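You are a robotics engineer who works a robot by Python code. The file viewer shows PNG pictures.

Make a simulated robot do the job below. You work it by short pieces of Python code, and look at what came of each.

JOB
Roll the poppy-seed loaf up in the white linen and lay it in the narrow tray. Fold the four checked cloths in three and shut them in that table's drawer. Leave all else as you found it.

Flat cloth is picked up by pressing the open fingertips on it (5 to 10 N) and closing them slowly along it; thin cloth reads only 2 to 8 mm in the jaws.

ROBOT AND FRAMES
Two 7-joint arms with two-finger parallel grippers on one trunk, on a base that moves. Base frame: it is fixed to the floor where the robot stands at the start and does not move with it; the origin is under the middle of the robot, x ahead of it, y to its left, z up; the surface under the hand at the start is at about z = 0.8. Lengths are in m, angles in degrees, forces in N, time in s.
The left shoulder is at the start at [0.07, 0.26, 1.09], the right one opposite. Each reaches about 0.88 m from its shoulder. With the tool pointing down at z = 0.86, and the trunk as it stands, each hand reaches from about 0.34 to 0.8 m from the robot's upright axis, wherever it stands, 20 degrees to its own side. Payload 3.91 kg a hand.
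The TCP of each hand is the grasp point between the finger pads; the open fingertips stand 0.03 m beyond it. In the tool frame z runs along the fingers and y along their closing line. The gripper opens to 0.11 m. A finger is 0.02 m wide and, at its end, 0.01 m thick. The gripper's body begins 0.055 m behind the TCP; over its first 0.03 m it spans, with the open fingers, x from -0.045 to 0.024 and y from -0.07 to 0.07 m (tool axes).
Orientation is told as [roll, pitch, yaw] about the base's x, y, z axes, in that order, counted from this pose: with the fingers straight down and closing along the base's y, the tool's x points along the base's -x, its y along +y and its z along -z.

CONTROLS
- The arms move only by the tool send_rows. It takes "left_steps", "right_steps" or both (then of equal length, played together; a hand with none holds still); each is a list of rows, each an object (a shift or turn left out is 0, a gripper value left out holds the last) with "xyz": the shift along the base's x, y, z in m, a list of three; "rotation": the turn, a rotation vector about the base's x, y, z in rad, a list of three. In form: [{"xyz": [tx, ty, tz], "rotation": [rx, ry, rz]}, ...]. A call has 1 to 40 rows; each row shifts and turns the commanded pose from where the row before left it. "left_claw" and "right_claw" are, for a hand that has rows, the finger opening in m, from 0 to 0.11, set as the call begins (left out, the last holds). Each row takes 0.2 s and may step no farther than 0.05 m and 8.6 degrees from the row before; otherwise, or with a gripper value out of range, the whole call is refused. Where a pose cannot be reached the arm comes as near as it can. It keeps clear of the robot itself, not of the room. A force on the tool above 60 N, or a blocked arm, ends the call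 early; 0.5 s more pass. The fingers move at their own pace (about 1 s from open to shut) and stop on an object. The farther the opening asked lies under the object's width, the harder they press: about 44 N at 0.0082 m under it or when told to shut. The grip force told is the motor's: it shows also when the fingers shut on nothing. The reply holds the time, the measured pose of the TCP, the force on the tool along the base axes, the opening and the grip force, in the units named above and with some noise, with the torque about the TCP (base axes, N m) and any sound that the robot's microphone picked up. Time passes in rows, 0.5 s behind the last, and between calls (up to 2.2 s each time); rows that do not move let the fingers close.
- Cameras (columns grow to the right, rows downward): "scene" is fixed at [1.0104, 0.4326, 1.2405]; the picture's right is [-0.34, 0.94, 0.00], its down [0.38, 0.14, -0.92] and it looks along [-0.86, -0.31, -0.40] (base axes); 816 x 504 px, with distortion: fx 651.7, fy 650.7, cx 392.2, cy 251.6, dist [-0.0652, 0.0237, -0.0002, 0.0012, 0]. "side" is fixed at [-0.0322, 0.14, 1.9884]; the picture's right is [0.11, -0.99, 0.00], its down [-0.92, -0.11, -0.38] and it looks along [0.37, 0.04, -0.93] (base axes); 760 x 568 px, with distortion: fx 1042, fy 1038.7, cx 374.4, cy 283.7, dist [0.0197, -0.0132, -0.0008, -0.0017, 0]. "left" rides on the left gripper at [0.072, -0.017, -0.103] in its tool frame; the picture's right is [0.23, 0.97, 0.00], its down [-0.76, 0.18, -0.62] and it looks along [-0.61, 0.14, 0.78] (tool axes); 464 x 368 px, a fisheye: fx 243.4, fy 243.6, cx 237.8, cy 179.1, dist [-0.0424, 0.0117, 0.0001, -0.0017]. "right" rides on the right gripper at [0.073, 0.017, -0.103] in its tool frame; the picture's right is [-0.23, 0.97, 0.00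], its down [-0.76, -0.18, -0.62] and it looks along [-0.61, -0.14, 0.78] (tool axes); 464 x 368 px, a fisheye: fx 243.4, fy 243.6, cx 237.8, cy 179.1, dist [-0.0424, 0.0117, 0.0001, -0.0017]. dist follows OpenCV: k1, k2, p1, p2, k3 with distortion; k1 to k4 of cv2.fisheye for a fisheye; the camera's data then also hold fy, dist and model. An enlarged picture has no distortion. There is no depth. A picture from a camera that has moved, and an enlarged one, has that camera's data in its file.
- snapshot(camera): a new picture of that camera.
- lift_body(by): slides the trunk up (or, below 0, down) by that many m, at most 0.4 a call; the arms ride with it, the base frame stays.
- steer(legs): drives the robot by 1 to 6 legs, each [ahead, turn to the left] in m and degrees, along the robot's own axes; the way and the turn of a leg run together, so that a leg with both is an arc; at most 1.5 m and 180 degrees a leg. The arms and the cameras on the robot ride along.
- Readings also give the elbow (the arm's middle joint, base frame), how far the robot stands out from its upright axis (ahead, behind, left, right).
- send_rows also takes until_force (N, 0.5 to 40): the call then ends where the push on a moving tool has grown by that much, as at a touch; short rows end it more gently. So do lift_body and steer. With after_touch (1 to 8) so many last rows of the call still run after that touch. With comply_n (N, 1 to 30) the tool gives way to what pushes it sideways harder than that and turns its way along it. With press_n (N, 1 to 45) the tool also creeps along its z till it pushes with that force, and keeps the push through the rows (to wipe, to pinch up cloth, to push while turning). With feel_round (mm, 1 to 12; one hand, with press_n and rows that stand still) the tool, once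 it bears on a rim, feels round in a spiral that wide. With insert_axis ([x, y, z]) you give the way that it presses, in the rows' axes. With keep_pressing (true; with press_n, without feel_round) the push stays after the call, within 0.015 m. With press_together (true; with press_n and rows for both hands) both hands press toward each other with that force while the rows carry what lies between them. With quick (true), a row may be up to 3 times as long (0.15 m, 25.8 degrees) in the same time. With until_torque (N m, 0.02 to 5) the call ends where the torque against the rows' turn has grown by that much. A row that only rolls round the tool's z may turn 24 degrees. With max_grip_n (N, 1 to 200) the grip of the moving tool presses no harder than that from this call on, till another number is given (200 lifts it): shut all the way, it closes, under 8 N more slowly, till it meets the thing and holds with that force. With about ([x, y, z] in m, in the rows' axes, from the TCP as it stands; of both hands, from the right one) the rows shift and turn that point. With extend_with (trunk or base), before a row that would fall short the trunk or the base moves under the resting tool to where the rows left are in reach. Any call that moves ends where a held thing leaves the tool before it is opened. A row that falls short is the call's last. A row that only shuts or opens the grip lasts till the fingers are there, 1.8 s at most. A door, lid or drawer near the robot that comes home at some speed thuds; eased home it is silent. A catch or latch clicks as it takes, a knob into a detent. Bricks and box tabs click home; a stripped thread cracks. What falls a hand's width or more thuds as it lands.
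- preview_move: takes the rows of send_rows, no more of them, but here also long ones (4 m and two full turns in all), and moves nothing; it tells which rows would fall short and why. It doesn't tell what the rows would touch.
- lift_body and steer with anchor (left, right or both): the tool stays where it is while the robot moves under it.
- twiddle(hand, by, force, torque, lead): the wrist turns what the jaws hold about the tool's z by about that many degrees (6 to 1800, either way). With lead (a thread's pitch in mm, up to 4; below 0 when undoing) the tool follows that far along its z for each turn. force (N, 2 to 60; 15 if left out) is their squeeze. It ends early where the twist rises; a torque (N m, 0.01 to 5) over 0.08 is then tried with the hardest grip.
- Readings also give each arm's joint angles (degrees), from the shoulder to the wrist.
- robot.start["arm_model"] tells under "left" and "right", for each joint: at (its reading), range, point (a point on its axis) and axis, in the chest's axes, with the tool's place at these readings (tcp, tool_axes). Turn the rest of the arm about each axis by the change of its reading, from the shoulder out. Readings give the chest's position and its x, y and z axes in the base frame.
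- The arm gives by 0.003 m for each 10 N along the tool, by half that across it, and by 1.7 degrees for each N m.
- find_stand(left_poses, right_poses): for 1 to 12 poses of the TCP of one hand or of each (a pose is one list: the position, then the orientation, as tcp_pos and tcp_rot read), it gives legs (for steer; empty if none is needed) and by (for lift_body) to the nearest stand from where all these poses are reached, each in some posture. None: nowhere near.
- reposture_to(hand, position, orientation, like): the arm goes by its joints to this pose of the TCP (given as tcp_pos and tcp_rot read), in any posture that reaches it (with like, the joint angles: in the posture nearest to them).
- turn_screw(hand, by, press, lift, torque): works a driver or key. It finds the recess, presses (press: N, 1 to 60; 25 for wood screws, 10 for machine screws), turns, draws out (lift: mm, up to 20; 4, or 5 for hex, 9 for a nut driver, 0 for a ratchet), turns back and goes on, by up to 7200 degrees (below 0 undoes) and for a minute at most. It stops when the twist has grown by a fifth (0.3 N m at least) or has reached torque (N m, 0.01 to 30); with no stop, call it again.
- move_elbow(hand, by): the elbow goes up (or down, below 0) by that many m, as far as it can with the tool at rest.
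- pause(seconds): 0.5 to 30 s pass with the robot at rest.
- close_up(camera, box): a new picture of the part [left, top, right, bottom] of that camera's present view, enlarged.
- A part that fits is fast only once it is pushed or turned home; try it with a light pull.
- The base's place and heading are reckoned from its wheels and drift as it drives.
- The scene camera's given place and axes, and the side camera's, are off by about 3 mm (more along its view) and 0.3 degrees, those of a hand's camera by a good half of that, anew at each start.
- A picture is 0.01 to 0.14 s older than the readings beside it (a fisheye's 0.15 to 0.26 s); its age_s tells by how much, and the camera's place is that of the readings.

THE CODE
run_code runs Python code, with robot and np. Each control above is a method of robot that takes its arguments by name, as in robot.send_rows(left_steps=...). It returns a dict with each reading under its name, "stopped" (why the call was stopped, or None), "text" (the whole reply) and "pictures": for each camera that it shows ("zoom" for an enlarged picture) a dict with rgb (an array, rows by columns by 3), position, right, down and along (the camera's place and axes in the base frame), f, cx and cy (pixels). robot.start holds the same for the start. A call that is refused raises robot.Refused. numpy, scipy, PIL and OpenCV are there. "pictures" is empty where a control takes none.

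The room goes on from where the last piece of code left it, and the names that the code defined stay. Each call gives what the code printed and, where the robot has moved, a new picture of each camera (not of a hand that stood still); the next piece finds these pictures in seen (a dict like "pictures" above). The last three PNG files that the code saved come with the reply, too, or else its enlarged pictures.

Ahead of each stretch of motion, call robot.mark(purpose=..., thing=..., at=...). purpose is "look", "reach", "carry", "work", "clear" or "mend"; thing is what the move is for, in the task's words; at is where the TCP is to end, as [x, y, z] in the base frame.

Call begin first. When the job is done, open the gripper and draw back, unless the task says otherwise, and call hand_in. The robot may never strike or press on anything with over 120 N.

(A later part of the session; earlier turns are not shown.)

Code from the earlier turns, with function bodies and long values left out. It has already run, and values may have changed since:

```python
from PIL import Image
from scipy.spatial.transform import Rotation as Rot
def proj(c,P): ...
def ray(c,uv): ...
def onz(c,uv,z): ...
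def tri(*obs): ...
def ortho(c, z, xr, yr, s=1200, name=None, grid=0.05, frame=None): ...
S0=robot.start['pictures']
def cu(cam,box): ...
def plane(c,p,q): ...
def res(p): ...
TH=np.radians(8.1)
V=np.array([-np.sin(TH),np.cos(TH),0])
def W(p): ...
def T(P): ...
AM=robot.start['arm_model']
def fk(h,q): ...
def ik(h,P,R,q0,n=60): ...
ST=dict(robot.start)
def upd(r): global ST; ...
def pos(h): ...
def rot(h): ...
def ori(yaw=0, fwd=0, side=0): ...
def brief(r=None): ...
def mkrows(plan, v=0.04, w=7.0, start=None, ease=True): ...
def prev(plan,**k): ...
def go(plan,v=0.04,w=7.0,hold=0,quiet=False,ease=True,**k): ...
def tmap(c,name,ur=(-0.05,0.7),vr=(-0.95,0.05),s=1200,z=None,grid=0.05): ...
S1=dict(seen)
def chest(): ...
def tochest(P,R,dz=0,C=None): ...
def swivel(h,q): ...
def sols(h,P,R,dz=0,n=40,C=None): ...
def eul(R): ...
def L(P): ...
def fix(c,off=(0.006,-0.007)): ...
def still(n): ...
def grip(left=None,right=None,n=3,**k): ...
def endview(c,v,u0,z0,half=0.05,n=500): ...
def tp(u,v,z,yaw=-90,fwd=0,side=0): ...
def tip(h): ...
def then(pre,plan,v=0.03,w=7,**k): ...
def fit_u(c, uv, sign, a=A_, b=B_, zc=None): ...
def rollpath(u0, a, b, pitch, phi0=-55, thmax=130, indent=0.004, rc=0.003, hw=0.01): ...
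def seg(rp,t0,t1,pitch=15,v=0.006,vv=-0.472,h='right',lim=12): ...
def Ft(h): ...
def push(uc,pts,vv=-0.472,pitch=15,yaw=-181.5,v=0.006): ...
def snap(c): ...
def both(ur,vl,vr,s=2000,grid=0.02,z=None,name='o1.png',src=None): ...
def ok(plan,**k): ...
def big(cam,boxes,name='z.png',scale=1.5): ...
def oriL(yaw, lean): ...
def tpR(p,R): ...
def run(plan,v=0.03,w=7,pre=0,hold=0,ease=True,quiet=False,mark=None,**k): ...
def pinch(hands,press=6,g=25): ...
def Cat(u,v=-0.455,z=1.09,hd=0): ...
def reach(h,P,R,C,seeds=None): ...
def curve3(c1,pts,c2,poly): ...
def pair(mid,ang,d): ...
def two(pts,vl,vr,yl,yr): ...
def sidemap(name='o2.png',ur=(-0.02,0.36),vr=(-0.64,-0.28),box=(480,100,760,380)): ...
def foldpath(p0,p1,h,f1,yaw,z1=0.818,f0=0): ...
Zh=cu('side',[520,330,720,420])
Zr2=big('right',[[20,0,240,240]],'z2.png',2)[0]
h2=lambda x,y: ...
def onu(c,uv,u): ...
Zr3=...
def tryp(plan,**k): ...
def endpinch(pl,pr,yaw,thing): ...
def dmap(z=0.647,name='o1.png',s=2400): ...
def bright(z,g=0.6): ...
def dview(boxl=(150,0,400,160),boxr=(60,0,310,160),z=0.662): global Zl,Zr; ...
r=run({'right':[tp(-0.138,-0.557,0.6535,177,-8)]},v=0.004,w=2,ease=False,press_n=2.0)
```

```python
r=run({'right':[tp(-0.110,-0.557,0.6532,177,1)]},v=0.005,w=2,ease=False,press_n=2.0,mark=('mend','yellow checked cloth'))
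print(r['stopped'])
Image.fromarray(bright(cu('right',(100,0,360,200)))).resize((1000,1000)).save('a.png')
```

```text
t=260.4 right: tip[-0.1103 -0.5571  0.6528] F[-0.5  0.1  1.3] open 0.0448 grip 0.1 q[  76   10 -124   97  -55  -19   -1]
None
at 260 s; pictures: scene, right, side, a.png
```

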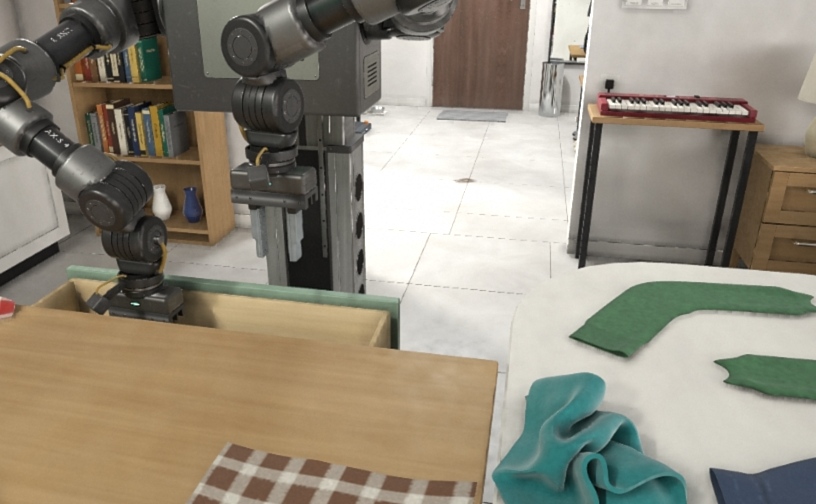

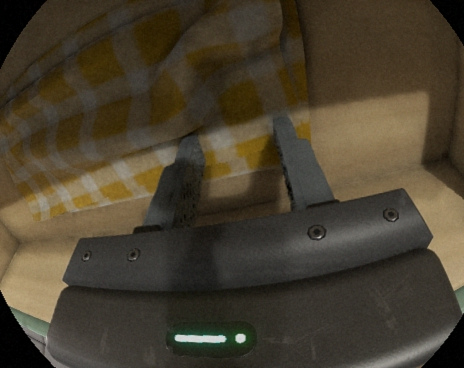

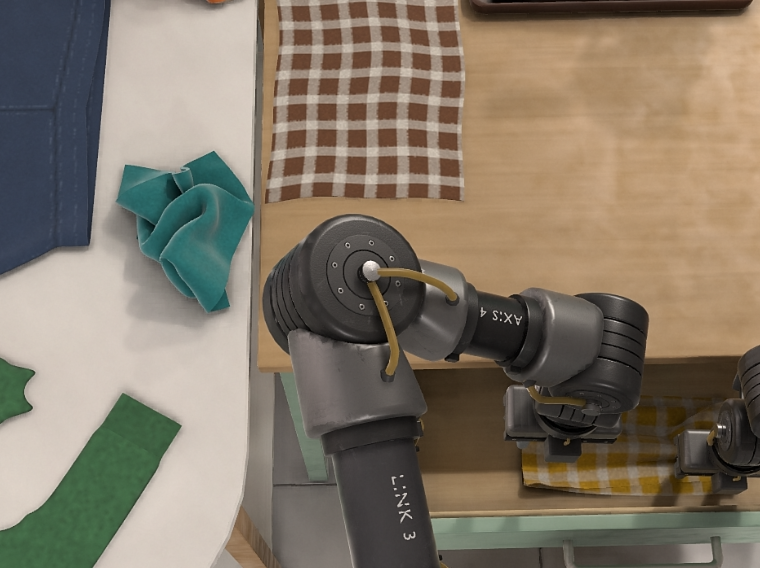

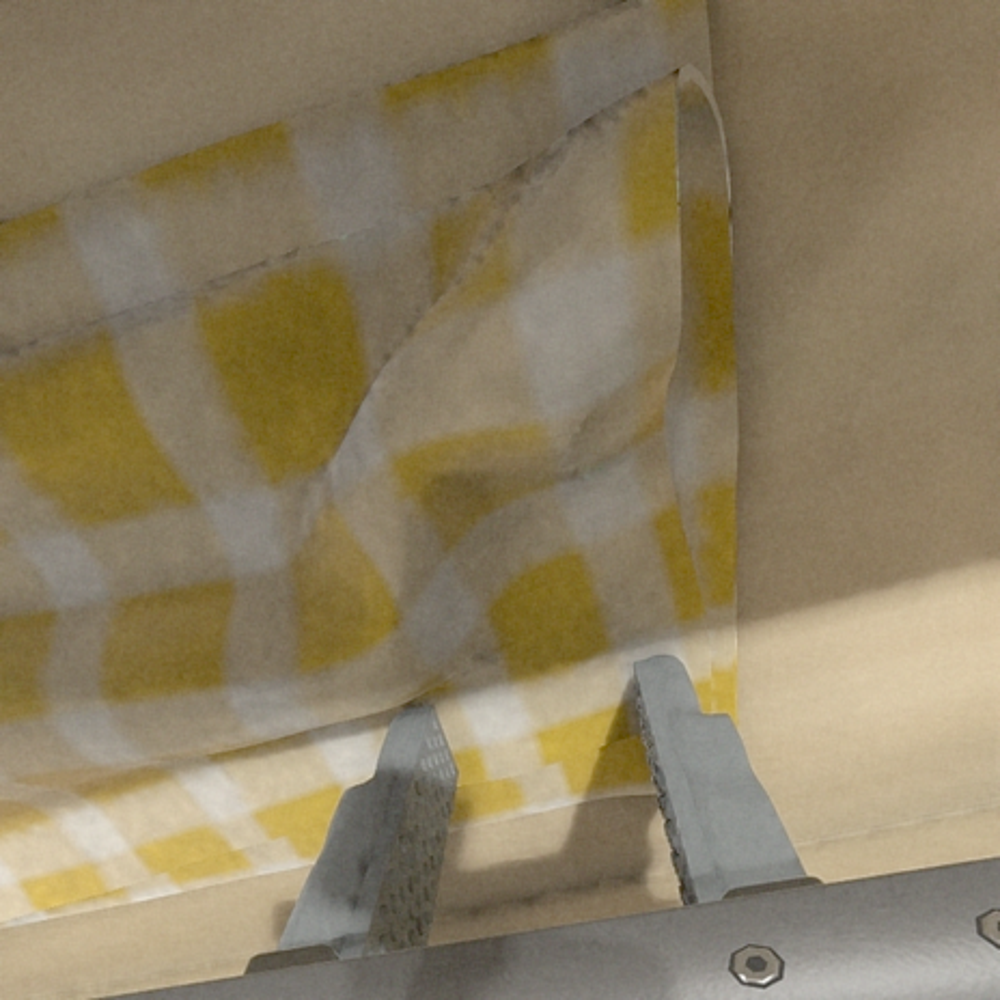

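```python
print([ (k,ST[k]) for k in ST if 'stand' in k or 'chest' in k or 'robot' in k])
z=cu('side',(240,80,490,260)); tmap(fix(z),'a.png',(0.16,0.36),(-0.30,0.06),3500,grid=0.02)
print(AM['left']['range'],AM['right']['range'])
for (bu,bv,hd) in [(-0.35,-0.45,0),(-0.33,-0.43,10),(-0.35,-0.42,18),(-0.35,-0.41,25),(-0.37,-0.40,30)]:
  for zc in (1.19,):
    C=Cat(bu,bv,zc,hd)
    print((bu,bv,hd,zc),[ (f,reach('left',*tp(0.232,-0.035,0.801,-180,f),C),reach('right',*tp(0.232,-0.245,0.801,180,f),C)) for f in (0,10)])
```

```text
[('robot x, y, heading', [-0.1282, -0.1987, 8.4]), ('stands out', [0.51, 0.28, 0.41, 0.37]), ('chest position', [-0.1269, -0.2003, 1.1887]), ('chest axes', [[0.9892, 0.1468, -0.0001], [-0.1468, 0.9892, -0.0001], [0.0001, 0.0001, 1.0]])]
[[-66.0, 170.0], [-23.0, 147.0], [-147.0, 147.0], [2.0, 144.0], [-84.0, 84.0], [-115.0, 115.0], [-172.0, 172.0]] [[-66.0, 170.0], [-23.0, 147.0], [-147.0, 147.0], [2.0, 144.0], [-84.0, 84.0], [-115.0, 115.0], [-172.0, 172.0]]
(-0.35, -0.45, 0, 1.19) [(0, (np.float64(17.8), array([  92.,   41., -116.,   73.,  -66.,    8.,  -56.])), None), (10, (np.float64(23.9), array([  96.,   47., -123.,   87.,  -54.,   -1.,  -49.])), None)]
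(-0.33, -0.43, 10, 1.19) [(0, (np.float64(21.2), array([  93.,   24., -121.,   68.,  -63.,   13.,  -54.])), None), (10, (np.float64(27.3), array([  94.,   31., -120.,   82.,  -55.,    0.,  -48.])), (np.float64(1.9), array([  85.,  -21., -108.,   43.,  -73.,   -2.,  -14.])))]
(-0.35, -0.42, 18, 1.19) [(0, (np.float64(19.9), array([  89.,    3., -126.,   41.,  -64.,   26.,  -64.])), (np.float64(12.0), array([  92.,  -11., -127.,   52.,  -60.,   24.,   -3.]))), (10, (np.float64(26.2), array([  92.,   14., -121.,   64.,  -55.,    9.,  -54.])), (np.float64(13.7), array([  94.,   -9., -125.,   64.,  -60.,    8.,    5.])))]
(-0.35, -0.41, 25, 1.19) [(0, None, (np.float64(20.7), array([  93.,    4., -120.,   68.,  -63.,   13.,    2.]))), (10, (np.float64(23.6), array([  89.,    1., -120.,   49.,  -57.,   14.,  -60.])), (np.float64(19.9), array([  93.,    4., -119.,   77.,  -64.,   -1.,    9.])))]
(-0.37, -0.4, 30, 1.19) [(0, None, (np.float64(20.9), array([  93.,   13., -119.,   73.,  -63.,   11.,    2.]))), (10, (np.float64(4.2), array([  85.,  -18., -143.,   23.,  -48.,   39.,  -57.])), (np.float64(21.2), array([  94.,   13., -121.,   82.,  -63.,   -2.,   10.])))]
at 260 s; pictures: a.png
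```

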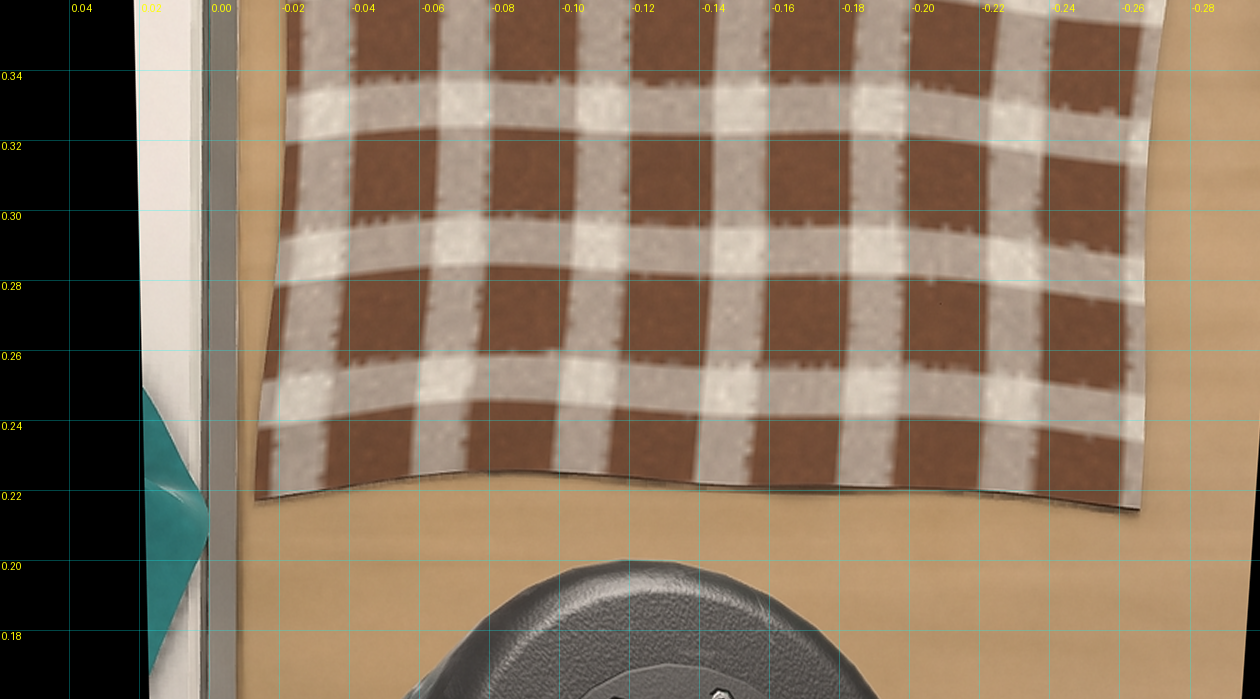

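```python
print(robot.start['stands out']); print(robot.start['text'][:1500])
import os,glob
print(sorted((os.path.getmtime(f),f) for f in glob.glob('*.png'))[-40:])
pics=[(k,v) for k,v in globals().items() if isinstance(v,dict) and 'rgb' in v and 'position' in v]
print([(k,v['rgb'].shape,T(v['position']).round(2).tolist()) for k,v in pics])
sets=[(k,list(v)) for k,v in globals().items() if isinstance(v,dict) and any(isinstance(x,dict) and 'rgb' in x for x in v.values())]
print(sets)
```

```text
[0.53, 0.28, 0.58, 0.33]
t: 0.0
left_tcp_pos: [0.4727, 0.4432, 1.0662]
left_tcp_rot: [0.0, 0.0, 0.0]
left_wrist_force: [0.0, 0.0, 0.0]
left_ft_torque: [0.0, 0.0, 0.0]
left_opening: 0.11
left_grasp_force: 0.0
left_joint angles: [-26.9, 138.9, 30.3, 99.1, -74.8, 40.5, 129.2]
left_elbow: [0.228, 0.497, 1.342]
right_tcp_pos: [0.4546, -0.047, 1.0412]
right_tcp_rot: [0.1, -0.1, 0.2]
right_wrist_force: [0.0, 0.0, 0.0]
right_ft_torque: [0.0, 0.0, 0.0]
right_opening: 0.11
right_grasp_force: 0.1
right_joint angles: [149.6, -1.7, -135.5, 106.6, -28.7, 45.7, -160.9]
right_elbow: [0.28, -0.227, 1.405]
trunk travel left (down, up): [-0.6, 0.34]
robot x, y, heading: [-0.0038, -0.0004, 0.1]
stands out: [0.53, 0.28, 0.58, 0.33]
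chest position: [0.0002, 0.0002, 1.09]
chest axes: [[1.0, 0.0, -0.0001], [0.0, 1.0, -0.0002], [0.0001, 0.0002, 1.0]]
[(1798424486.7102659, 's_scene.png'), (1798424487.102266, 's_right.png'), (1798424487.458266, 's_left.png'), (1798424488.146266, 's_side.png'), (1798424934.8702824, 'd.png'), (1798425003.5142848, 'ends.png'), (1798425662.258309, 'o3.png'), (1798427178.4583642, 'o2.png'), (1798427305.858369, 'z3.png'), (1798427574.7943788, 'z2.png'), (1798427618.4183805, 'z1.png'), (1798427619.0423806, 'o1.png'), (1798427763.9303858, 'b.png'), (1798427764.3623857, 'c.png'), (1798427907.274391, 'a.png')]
[('Z1', (568, 760, 3), [-0.38, -0.13, 1.99]), ('Z2', (464, 464, 3), [0.0, -0.36, 1.14]), ('Z3', (464, 464, 3), [0.08, 0.09, 1.17]), ('Z4', (464, 464, 3), [0.08, 0.09, 1.17]), ('Z5', (568, 760, 3), [-0.38, -0.13, 1.99]), ('Z6', (568, 760, 3), [-0.38, -0.13, 1.99]), ('Z7', (504, 816, 3), [0.69, 0.01, 1.24]), ('Z8', (504, 816, 3), [0.69, 0.01, 1.24]), ('Z9', (464, 464, 3), [0.0, -0.36, 1.14]), ('Z10', (464, 464, 3), [0.08, 0.09, 1.17]), ('Z11', (464, 464, 3), [0.0, -0.36, 1.14]), ('Z12', (464, 464, 3), [0.08, 0.09, 1.17]), ('Za', (504, 816, 3), [0.69, 0.01, 1.24]), ('Zb', (568, 760, 3), [-0.38, -0.13, 1.99]), ('Zc', (504, 816, 3), [0.69, 0.01, 1.24]), ('Zd', (504, 816, 3), [0.69, 0.01, 1.24]), ('z', (568, 760, 3), [-0.38, -0.13, 1.99]), ('Ze', (568, 760, 3), [-0.38, -0.13, 1.99]), ('Zl', (464, 464, 3), [-0.04, -0.31, 0.99]), ('Ze2', (568, 760, 3), [-0.38, -0.13, 1.99]), ('Zd2', (504, 816, 3), [0.69, 0.01, 1.24]), ('Zl2', (464, 464, 3), [0.14, -0.39, 1.17]), ('Zr', (464, 464, 3), [-0.05, -0.63, 0.99]), ('Zs', (568, 760, 3), [-0.38, -0.13, 1.99]), ('Zt', (504, 816, 3), [0.69, 0.01, 1.24]), ('Zu', (504, 816, 3), [0.69, 0.01, 1.24]), ('Zh', (568, 760, 3), [-0.38, -0.13, 1.99]), ('Zr2',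 (464, 464, 3), [-0.23, -0.63, 1.01]), ('Zr3', (464, 464, 3), [-0.13, -0.62, 0.74]), ('sl', (368, 464, 3), [-0.07, -0.32, 1.0]), ('sr', (368, 464, 3), [-0.07, -0.6, 1.0])]
[('seen', ['scene', 'right', 'left', 'side']), ('S0', ['scene', 'right', 'left', 'side']), ('S1', ['scene', 'right', 'left', 'side']), ('S', ['scene', 'side', 'left', 'right'])]
at 260 s; pictures: none, as the robot has not moved
```

```python
Image.fromarray(np.vstack([np.hstack([bright(s['left']),bright(s['right'])]) for s in (S0,S1)])).resize((1670,1325),Image.LANCZOS).save('a.png')
Image.fromarray(np.hstack([bright(Zr2),bright(Zr3),bright(Zh)[:464,:700]])).save('b.png')
```

```text
at 260 s; pictures: a.png, b.png
```

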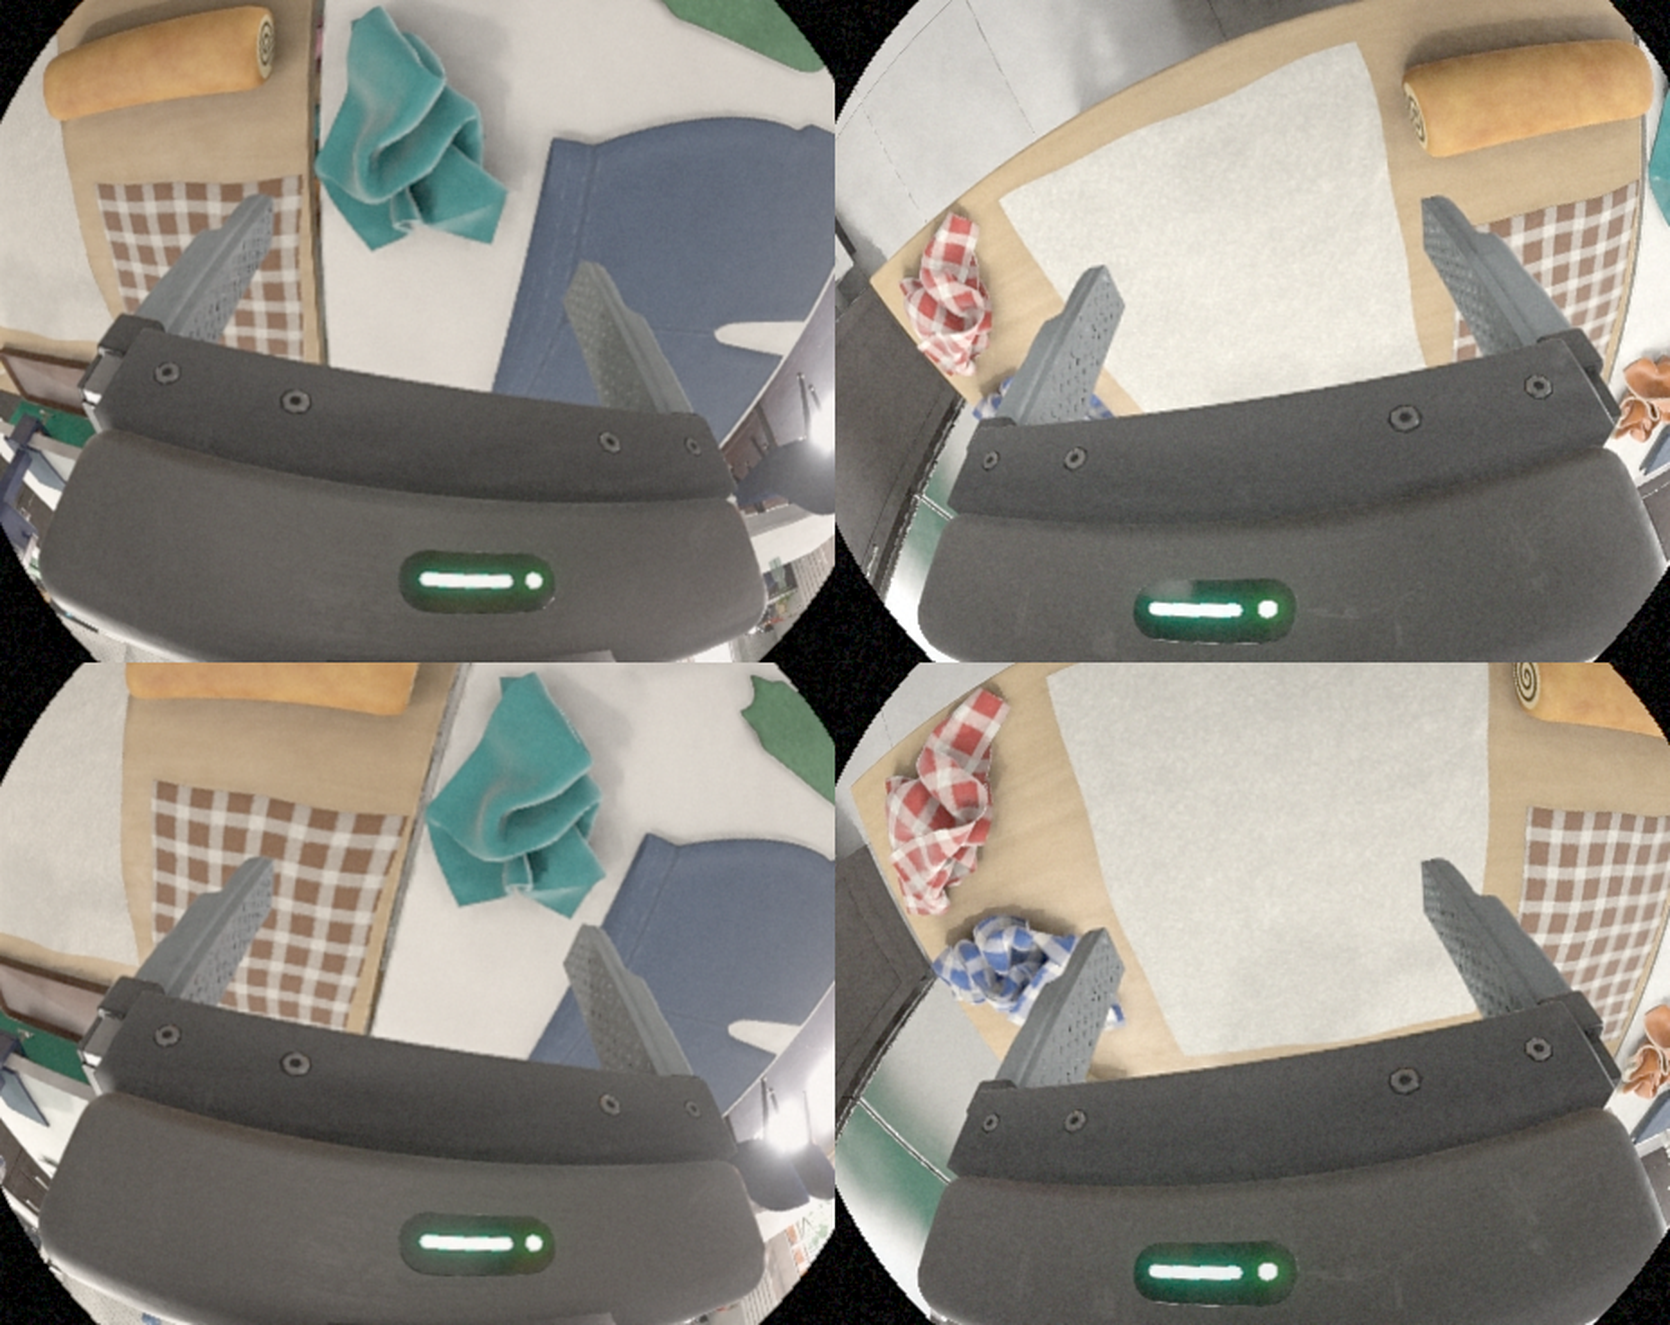

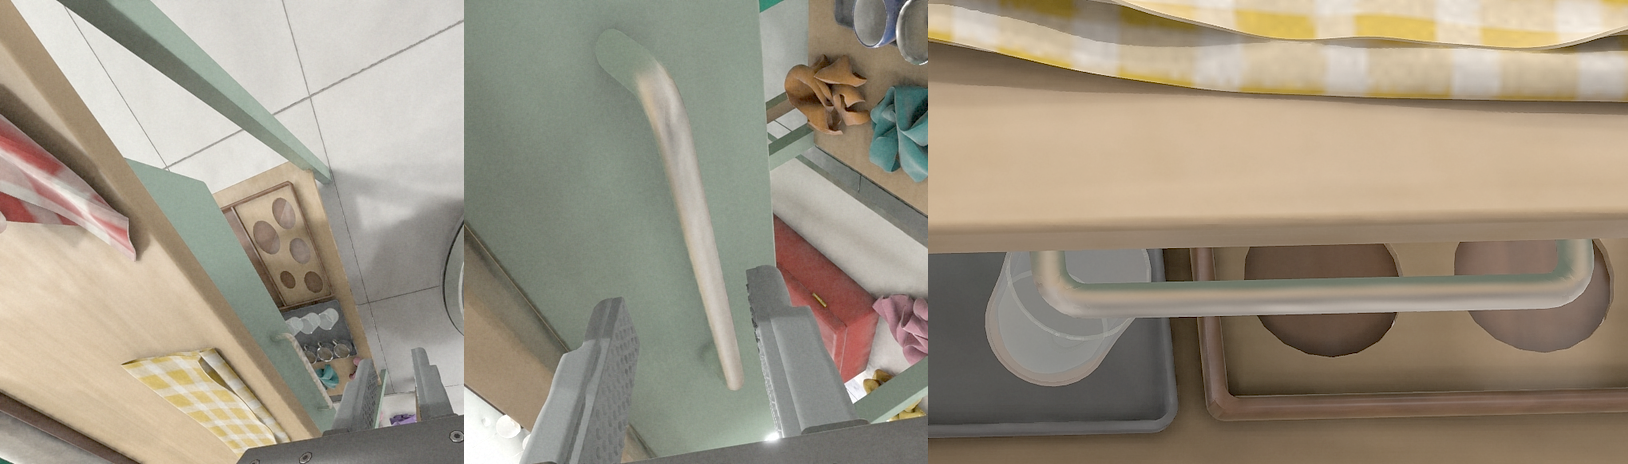

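```python
def baseT():
    b=ST['robot x, y, heading']; p=T([b[0],b[1],0]); return p[0],p[1],b[2]-np.degrees(TH)
def arc(b,d,a):
    u,v,h=b; h0=np.radians(h); A=np.radians(a)
    if abs(A)<1e-6: return u+d*np.cos(h0),v+d*np.sin(h0),h
    R=d/A; return u+R*(np.sin(h0+A)-np.sin(h0)), v-R*(np.cos(h0+A)-np.cos(h0)), h+a
def carry(pose,b_from,b_to):
    # pose that a hand has at base b_from, given as it will be when the base stands at b_to
    P,R=pose; p=T(P); d=np.radians(b_to[2]-b_from[2]); c,s=np.cos(d),np.sin(d); x,y=p[0]-b_from[0],p[1]-b_from[1]
    return W([b_to[0]+c*x-s*y,b_to[1]+s*x+c*y,p[2]]),Rot.from_euler('z',d)*R
b0=baseT(); b1=arc(b0,0.195,19); print(b0,b1)
PL=carry(tp(0.225,-0.05,0.89,-180,3),b1,b0); PR=carry(tp(0.225,-0.248,0.89,180,3),b1,b0); print(T(PL[0]),T(PR[0]))
plan={'right':[tp(-0.113,-0.557,0.72,177,0),tp(-0.11,-0.55,0.85,175,0),PR],'left':[tp(-0.10,-0.32,0.87,-183,0),tp(-0.02,-0.305,0.885,-188,0),PL]}
r=run(plan,v=0.045,left_claw=0.045,right_claw=0.045,mark=('reach','brown checked cloth'))
if r:
    robot.mark(purpose='reach',thing='brown checked cloth',at=L(tp(0.225,-0.248,0.89,180,3)[0]))
    upd(robot.steer(legs=[[0.195,19]])); brief()
```

```text
(np.float64(-0.526996111435626), np.float64(-0.45094437409921106), np.float64(0.3000000000000007)) (np.float64(-0.33572080498263335), np.float64(-0.4179053918013249), np.float64(19.3))
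[ 0.1215 -0.2851  0.92  ] [ 0.057  -0.4723  0.92  ]
 t=263.3 right: tip[ 0.059  -0.473   0.8904] F[0.3 0.1 0.3] open 0.0448 grip 0.1 q[ 101   -3 -114   71  -70   15    4]
 t=263.3 left: tip[ 0.1231 -0.2858  0.8896] F[-1.2 -0.2  0.2] open 0.0454 grip 0.1 q[ 103    9 -126   66  -62   24  -50]
t=265.6 stopped=None
 left: T[ 0.2256 -0.0497  0.9205] rot[0.0, 3.0, -171.9] F[0.0, -0.6, 0.2] open 0.0454 grip 0.0 q[103.5, 9.2, -125.5, 66.7, -61.3, 23.1, -49.2] elb[-0.013  0.006  1.26 ]
 right: T[ 0.2253 -0.2474  0.9197] rot[0.0, 3.2, -172.0] F[0.1, 0.1, 0.3] open 0.0448 grip 0.0 q[101.0, -3.3, -113.9, 71.1, -70.3, 15.0, 4.8] elb[ 0.155 -0.471  1.249]
 base T[-0.334  -0.4218] hd 19.4 chest z 1.189
at 266 s; pictures: scene, right, left, side
```

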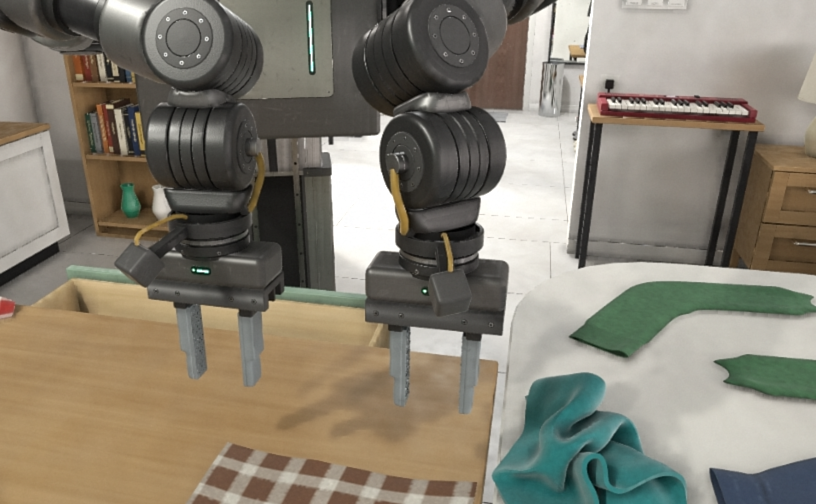

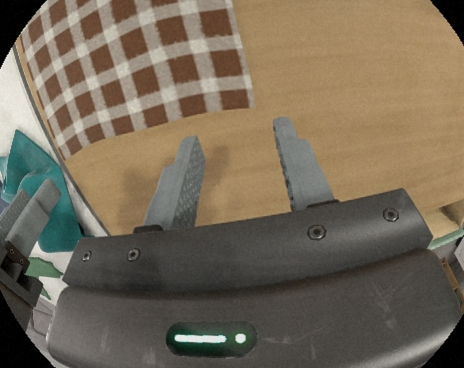

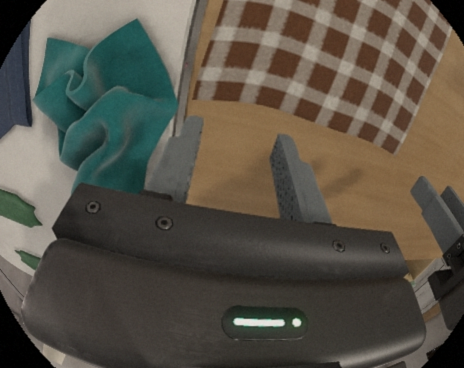

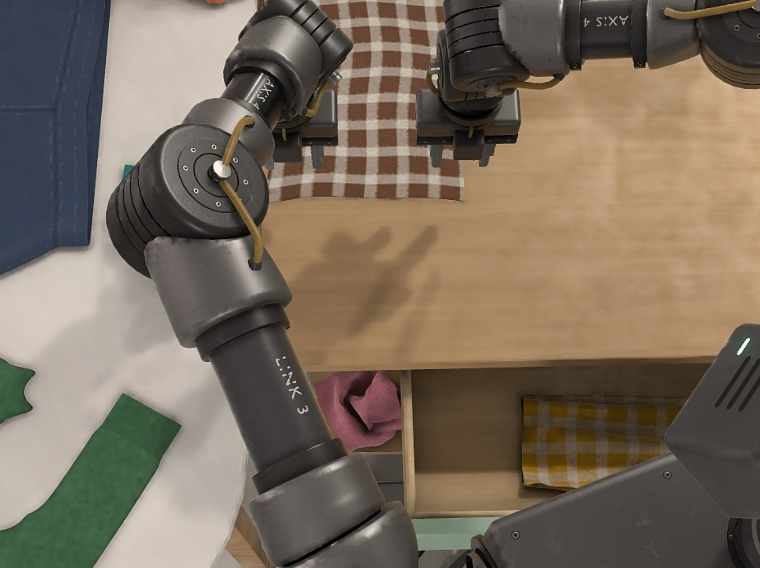

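```python
src={'left':cu('left',(130,20,330,180)),'right':cu('right',(140,20,340,180))}
src={k:dict(v,rgb=bright(v,0.75)) for k,v in src.items()}
both((0.17,0.33),(-0.14,0.04),(-0.32,-0.14),s=4000,src=src)
```

```text
at 266 s; pictures: o1.png
```

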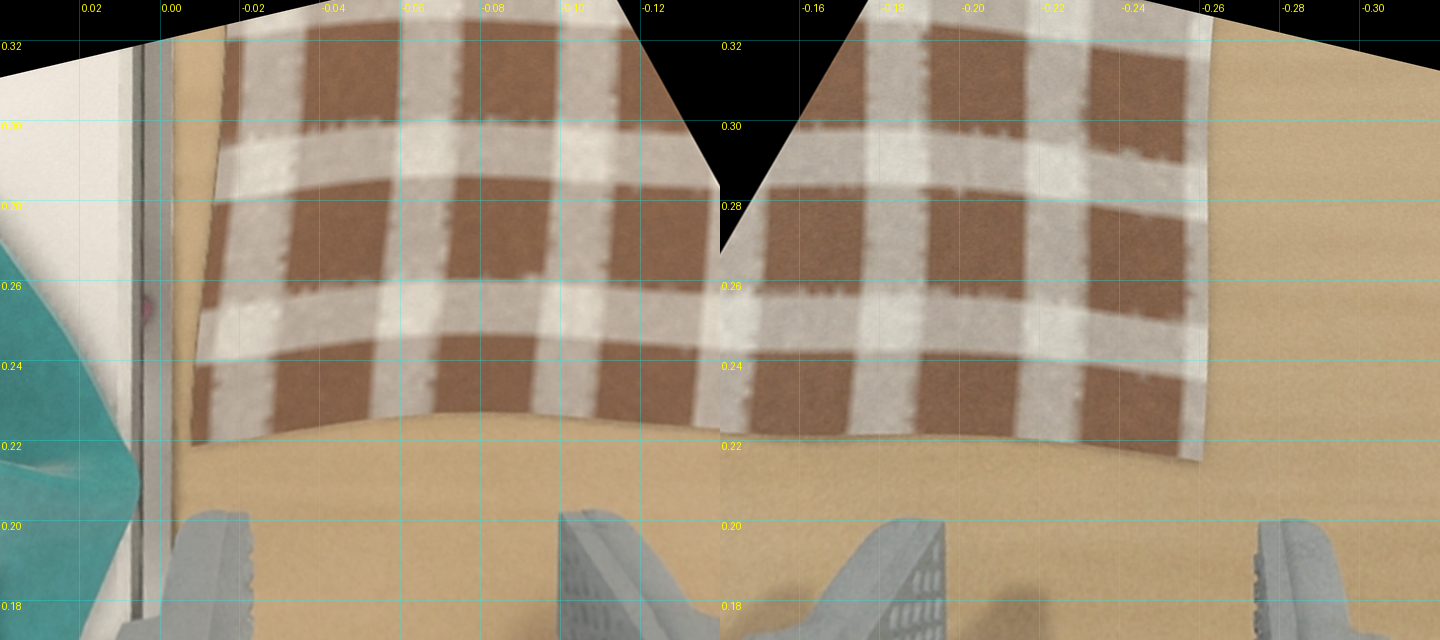

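```python
r=run({'right':[tp(0.231,-0.2415,0.83,180,1),tp(0.231,-0.2415,0.806,180,0)],'left':[tp(0.233,-0.045,0.85,-180,1),tp(0.233,-0.045,0.835,-180,0)]},v=[0.035,0.012],mark=('reach','brown checked cloth'))
if r:
    robot.mark(purpose='work',thing='brown checked cloth',at=L(pos('right')))
    pinch(['right'])
src={'left':cu('left',(130,20,330,180)),'right':cu('right',(140,20,340,180))}
src={k:dict(v,rgb=bright(v,0.75)) for k,v in src.items()}
both((0.17,0.33),(-0.14,0.04),(-0.32,-0.14),s=4000,src=src)
```

```text
t=267.7 right: tip[ 0.232  -0.2415  0.8059] F[0.  0.1 0.3] open 0.0448 grip 0.1 q[  91   -7 -119   59  -65   15   -1]
 t=267.7 left: tip[ 0.233  -0.0444  0.8342] F[-0.4 -0.4  0.1] open 0.0454 grip 0.1 q[  95    5 -126   54  -62   24  -56]
pressed [(array([ 0.2319, -0.2414,  0.8019]), array([ 0.6, -0.2,  4.3]))]
shut [(array([ 0.2319, -0.241 ,  0.8017]), array([ 1.2, -0.5,  6.8]), 0.0025, 25.6)] None
at 271 s; pictures: scene, right, left, side, o1.png
```

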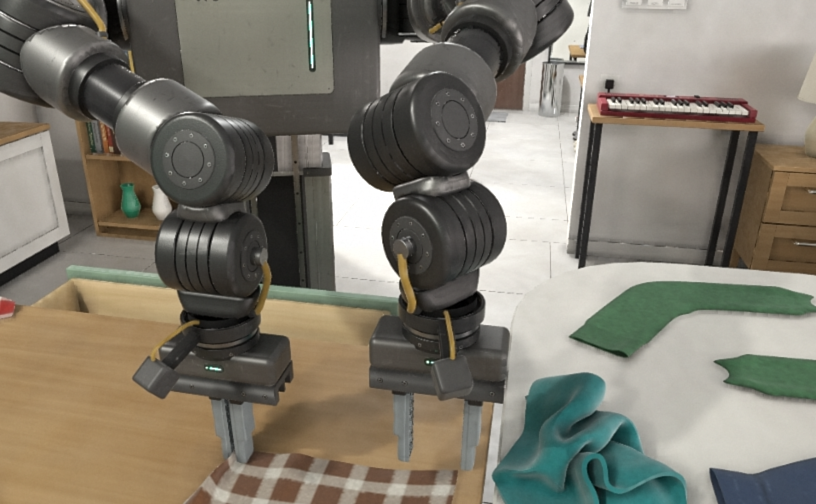

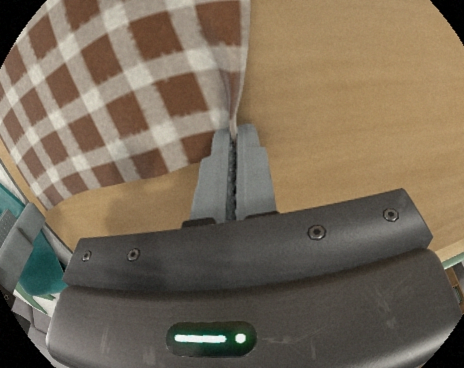

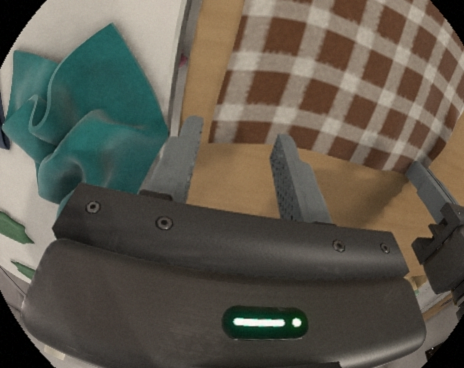

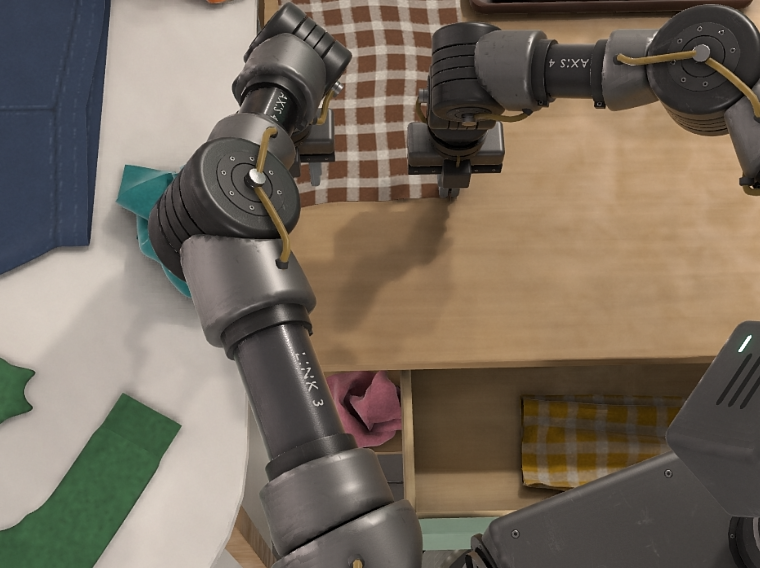

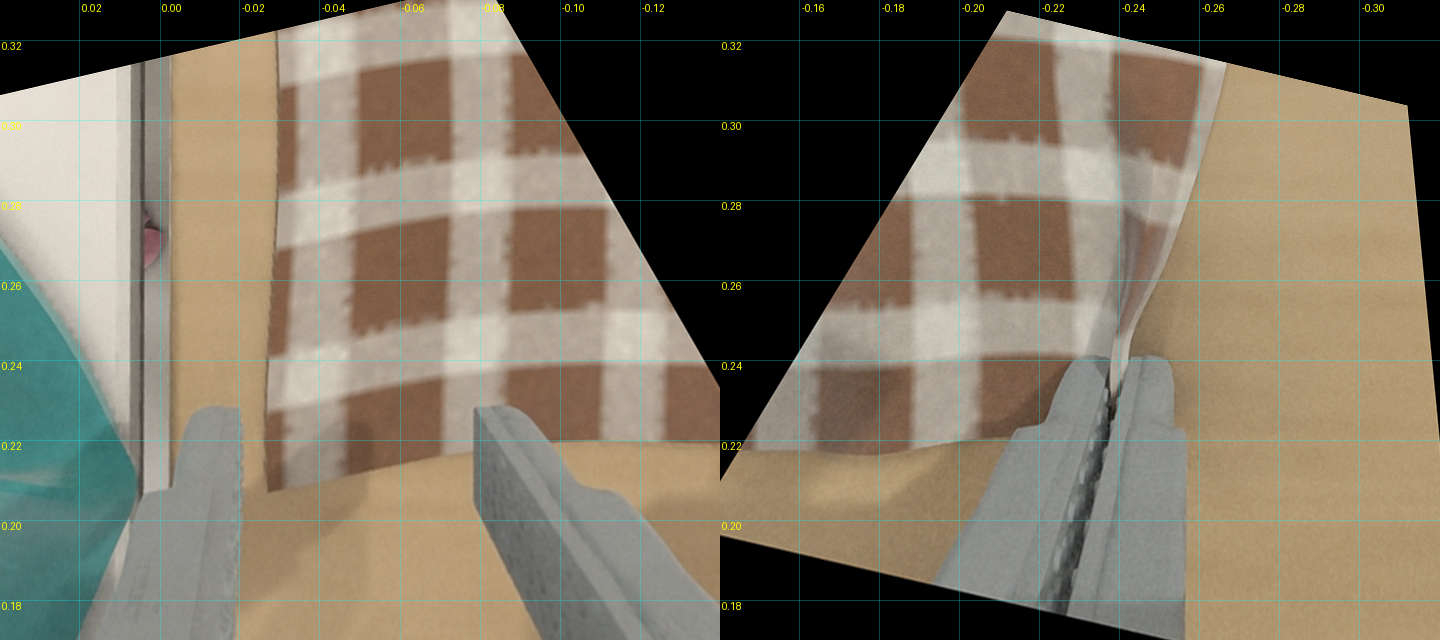

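```python
r=run({'left':[tp(0.2235,-0.046,0.806,-171,0)]},v=0.012,mark=('reach','brown checked cloth'))
if r:
    robot.mark(purpose='work',thing='brown checked cloth',at=L(pos('left')))
    upd(robot.send_rows(left_steps=still(3),press_n=6)); print(tip('left'),Ft('left'))
    rs=[{'xyz':L(0.007*V)} for _ in range(3)]+still(2)
    r=upd(robot.send_rows(left_steps=still(5),right_steps=rs,left_claw=0.0,press_n=6,max_grip_n=25)); brief()
src={'left':cu('left',(130,20,330,180)),'right':cu('right',(140,20,340,180))}
src={k:dict(v,rgb=bright(v,0.75)) for k,v in src.items()}
both((0.17,0.33),(-0.14,0.04),(-0.32,-0.14),s=4000,src=src)
```

```text
t=272.5 left: tip[ 0.2238 -0.0459  0.8063] F[-0.3 -0.2  0.2] open 0.0454 grip 0.1 q[  92    6 -124   54  -63   21  -48]
[ 0.224  -0.0463  0.8013] [-0.1  0.2  2.8]
t=275.7 stopped=None
 left: T[ 0.2242 -0.0457  0.8312] rot[0.0, -0.1, -163.0] F[-0.3, 0.0, 6.0] open 0.0026 grip 25.7 q[91.1, 5.6, -124.2, 53.0, -62.3, 20.8, -48.4] elb[ 0.002 -0.013  1.183]
 right: T[ 0.2314 -0.221   0.8317] rot[-0.1, 0.2, -172.0] F[0.6, -1.1, 6.0] open 0.0025 grip 25.6 q[89.9, -11.2, -120.7, 51.5, -65.0, 18.4, -3.6] elb[ 0.133 -0.426  1.178]
 base T[-0.334  -0.4219] hd 19.4 chest z 1.1937
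at 276 s; pictures: scene, right, left, side, o1.png
```

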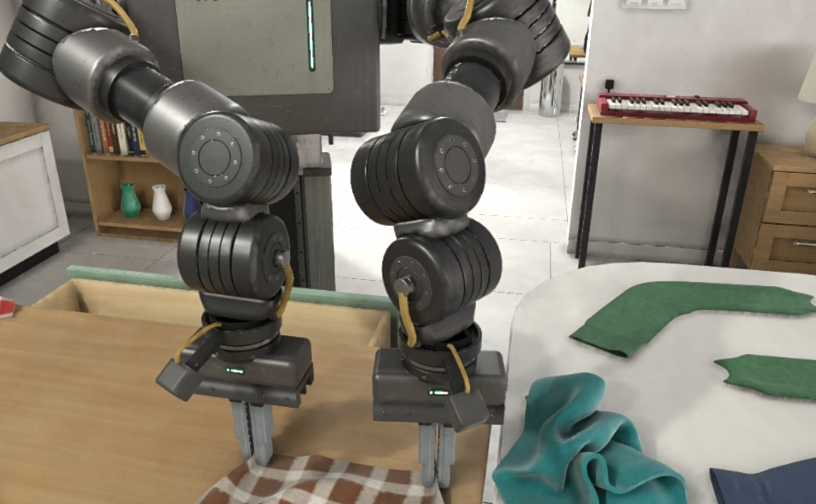

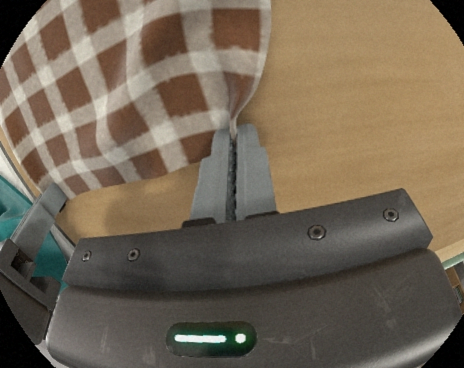

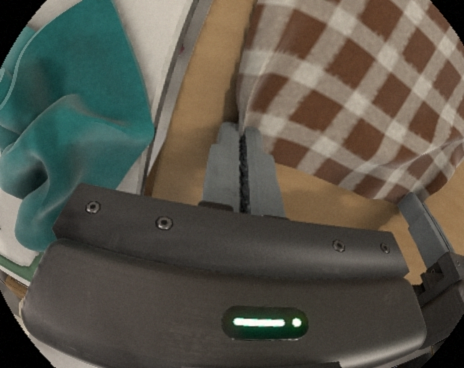

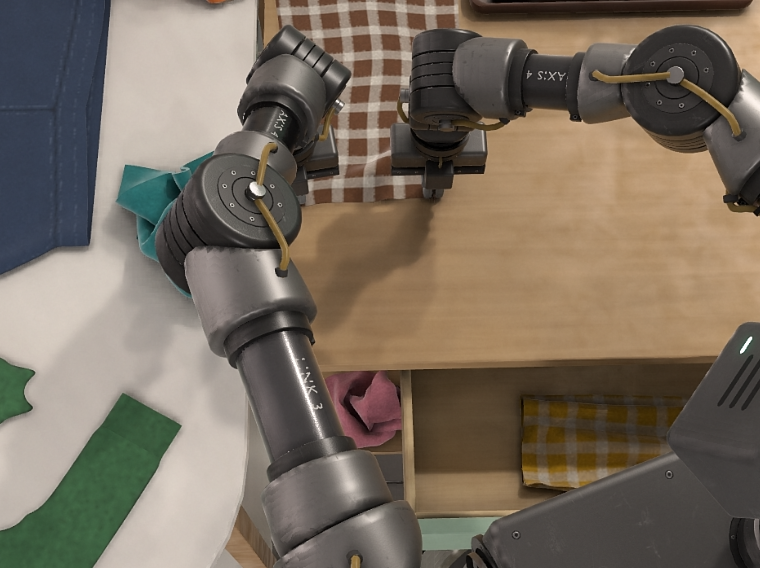

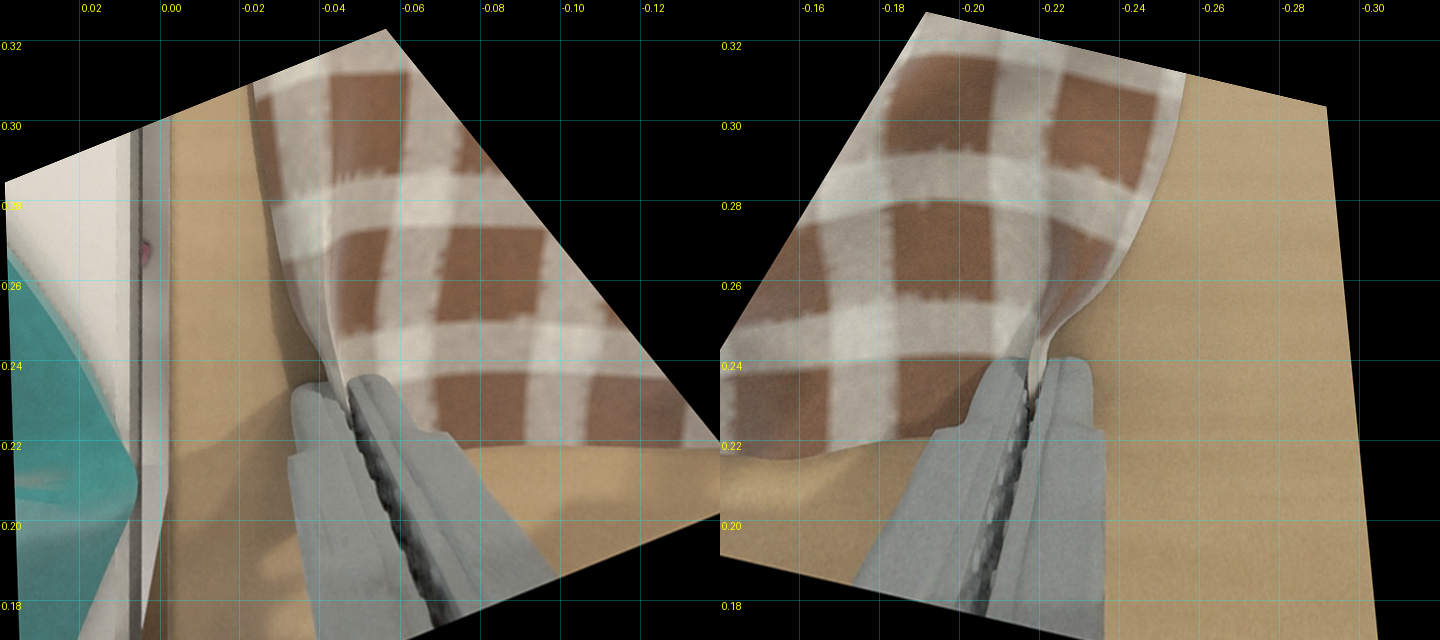

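```python
b1=baseT(); b0=arc(b1,-0.195,-19.2); print(b1,b0)
VC=-0.465; D=0.178
for f in (0,10,20):
    print(f,reach('left',*tp(-0.06,VC+D/2,1.16,-177,f),Cat(b0[0],b0[1],1.19)),reach('right',*tp(-0.06,VC-D/2,1.16,178,f),Cat(b0[0],b0[1],1.19)))
fL=carry(tp(-0.06,VC+D/2,1.16,-177,10),b0,b1); fR=carry(tp(-0.06,VC-D/2,1.16,178,10),b0,b1)
plan={'left':[tp(0.226,-0.046,0.88,-173,0),tp(0.205,-0.075,1.03,-170,5),fL],'right':[tp(0.231,-0.223,0.88,180,0),tp(0.225,-0.251,1.03,185,5),fR]}
print(T(fL[0]),T(fR[0])); print(tryp(plan,v=0.035))
```

```text
(np.float64(-0.33397121845412503), np.float64(-0.4218515796394119), np.float64(19.4)) (np.float64(-0.5252279434212741), np.float64(-0.454887352357383), np.float64(0.1999999999999993))
0 (np.float64(12.0), array([ 138.,   10., -110.,   99.,  -72.,   45.,    1.])) (np.float64(12.0), array([ 138.,   12., -111.,  101.,  -72.,   45.,   -1.]))
10 (np.float64(12.0), array([ 139.,   12., -105.,  108.,  -72.,   34.,    9.])) (np.float64(12.0), array([ 139.,   15., -106.,  110.,  -72.,   34.,    7.]))
20 (np.float64(12.0), array([ 140.,   13., -102.,  116.,  -72.,   24.,   17.])) (np.float64(12.0), array([ 140.,   16., -103.,  118.,  -72.,   23.,   15.]))
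[ 0.0745 -0.1961  1.1895] [ 0.1331 -0.3642  1.1895]
(14, 'every row is in reach')
at 276 s; pictures: scene, side
```

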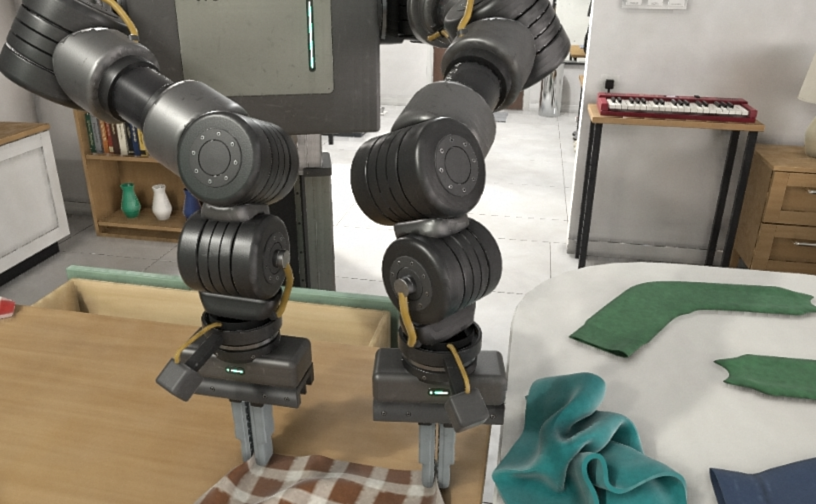

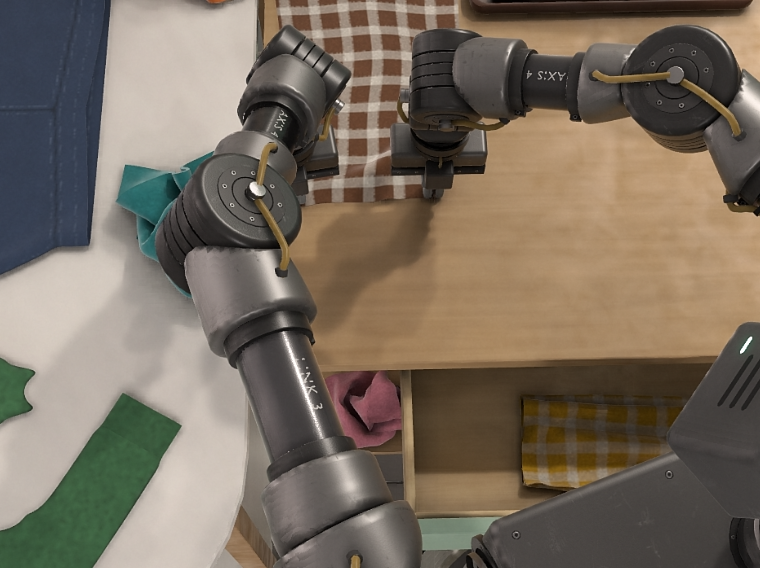

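```python
fL=carry(tp(-0.06,VC+D/2,1.15,-177,3),b0,b1); fR=carry(tp(-0.06,VC-D/2,1.15,178,3),b0,b1)
plan={'left':[tp(0.226,-0.046,0.88,-173,0),tp(0.205,-0.075,1.03,-170,2),fL],'right':[tp(0.231,-0.223,0.88,180,0),tp(0.225,-0.251,1.03,185,2),fR]}
r=run(plan,v=0.03,mark=('carry','brown checked cloth'))
if r and not r['stopped'] and min(ST['left_opening'],ST['right_opening'])>0.001:
    robot.mark(purpose='carry',thing='brown checked cloth',at=L(tp(-0.06,VC+D/2,1.15,-177,3)[0]))
    upd(robot.steer(legs=[[-0.195,-19.2]])); brief()
```

```text
t=279.4 left: tip[ 0.0791 -0.194   1.1464] F[-0.4 -0.2 -0.3] open 0.0025 grip 25.1 q[ 137   11 -108  104  -70   40    6]
 t=279.4 right: tip[ 0.1387 -0.3622  1.1463] F[ 0.2 -0.   0.3] open 0.0025 grip 25.0 q[ 138   14 -110  107  -69   40    4]
t=281.7 stopped=None
 left: T[-0.0631 -0.3746  1.1757] rot[0.1, 2.8, -169.1] F[-0.1, -0.4, -0.3] open 0.0025 grip 25.3 q[136.9, 10.6, -108.5, 104.1, -69.6, 39.5, 6.3] elb[-0.19  -0.151  1.463]
 right: T[-0.0632 -0.5532  1.1757] rot[-0.1, 2.7, -174.0] F[0.2, 0.0, 0.0] open 0.0025 grip 25.2 q[138.0, 14.0, -110.4, 106.8, -68.7, 39.4, 4.4] elb[-0.197 -0.775  1.465]
 base T[-0.5252 -0.4517] hd 0.1 chest z 1.1944
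at 282 s; pictures: scene, right, left, side
```

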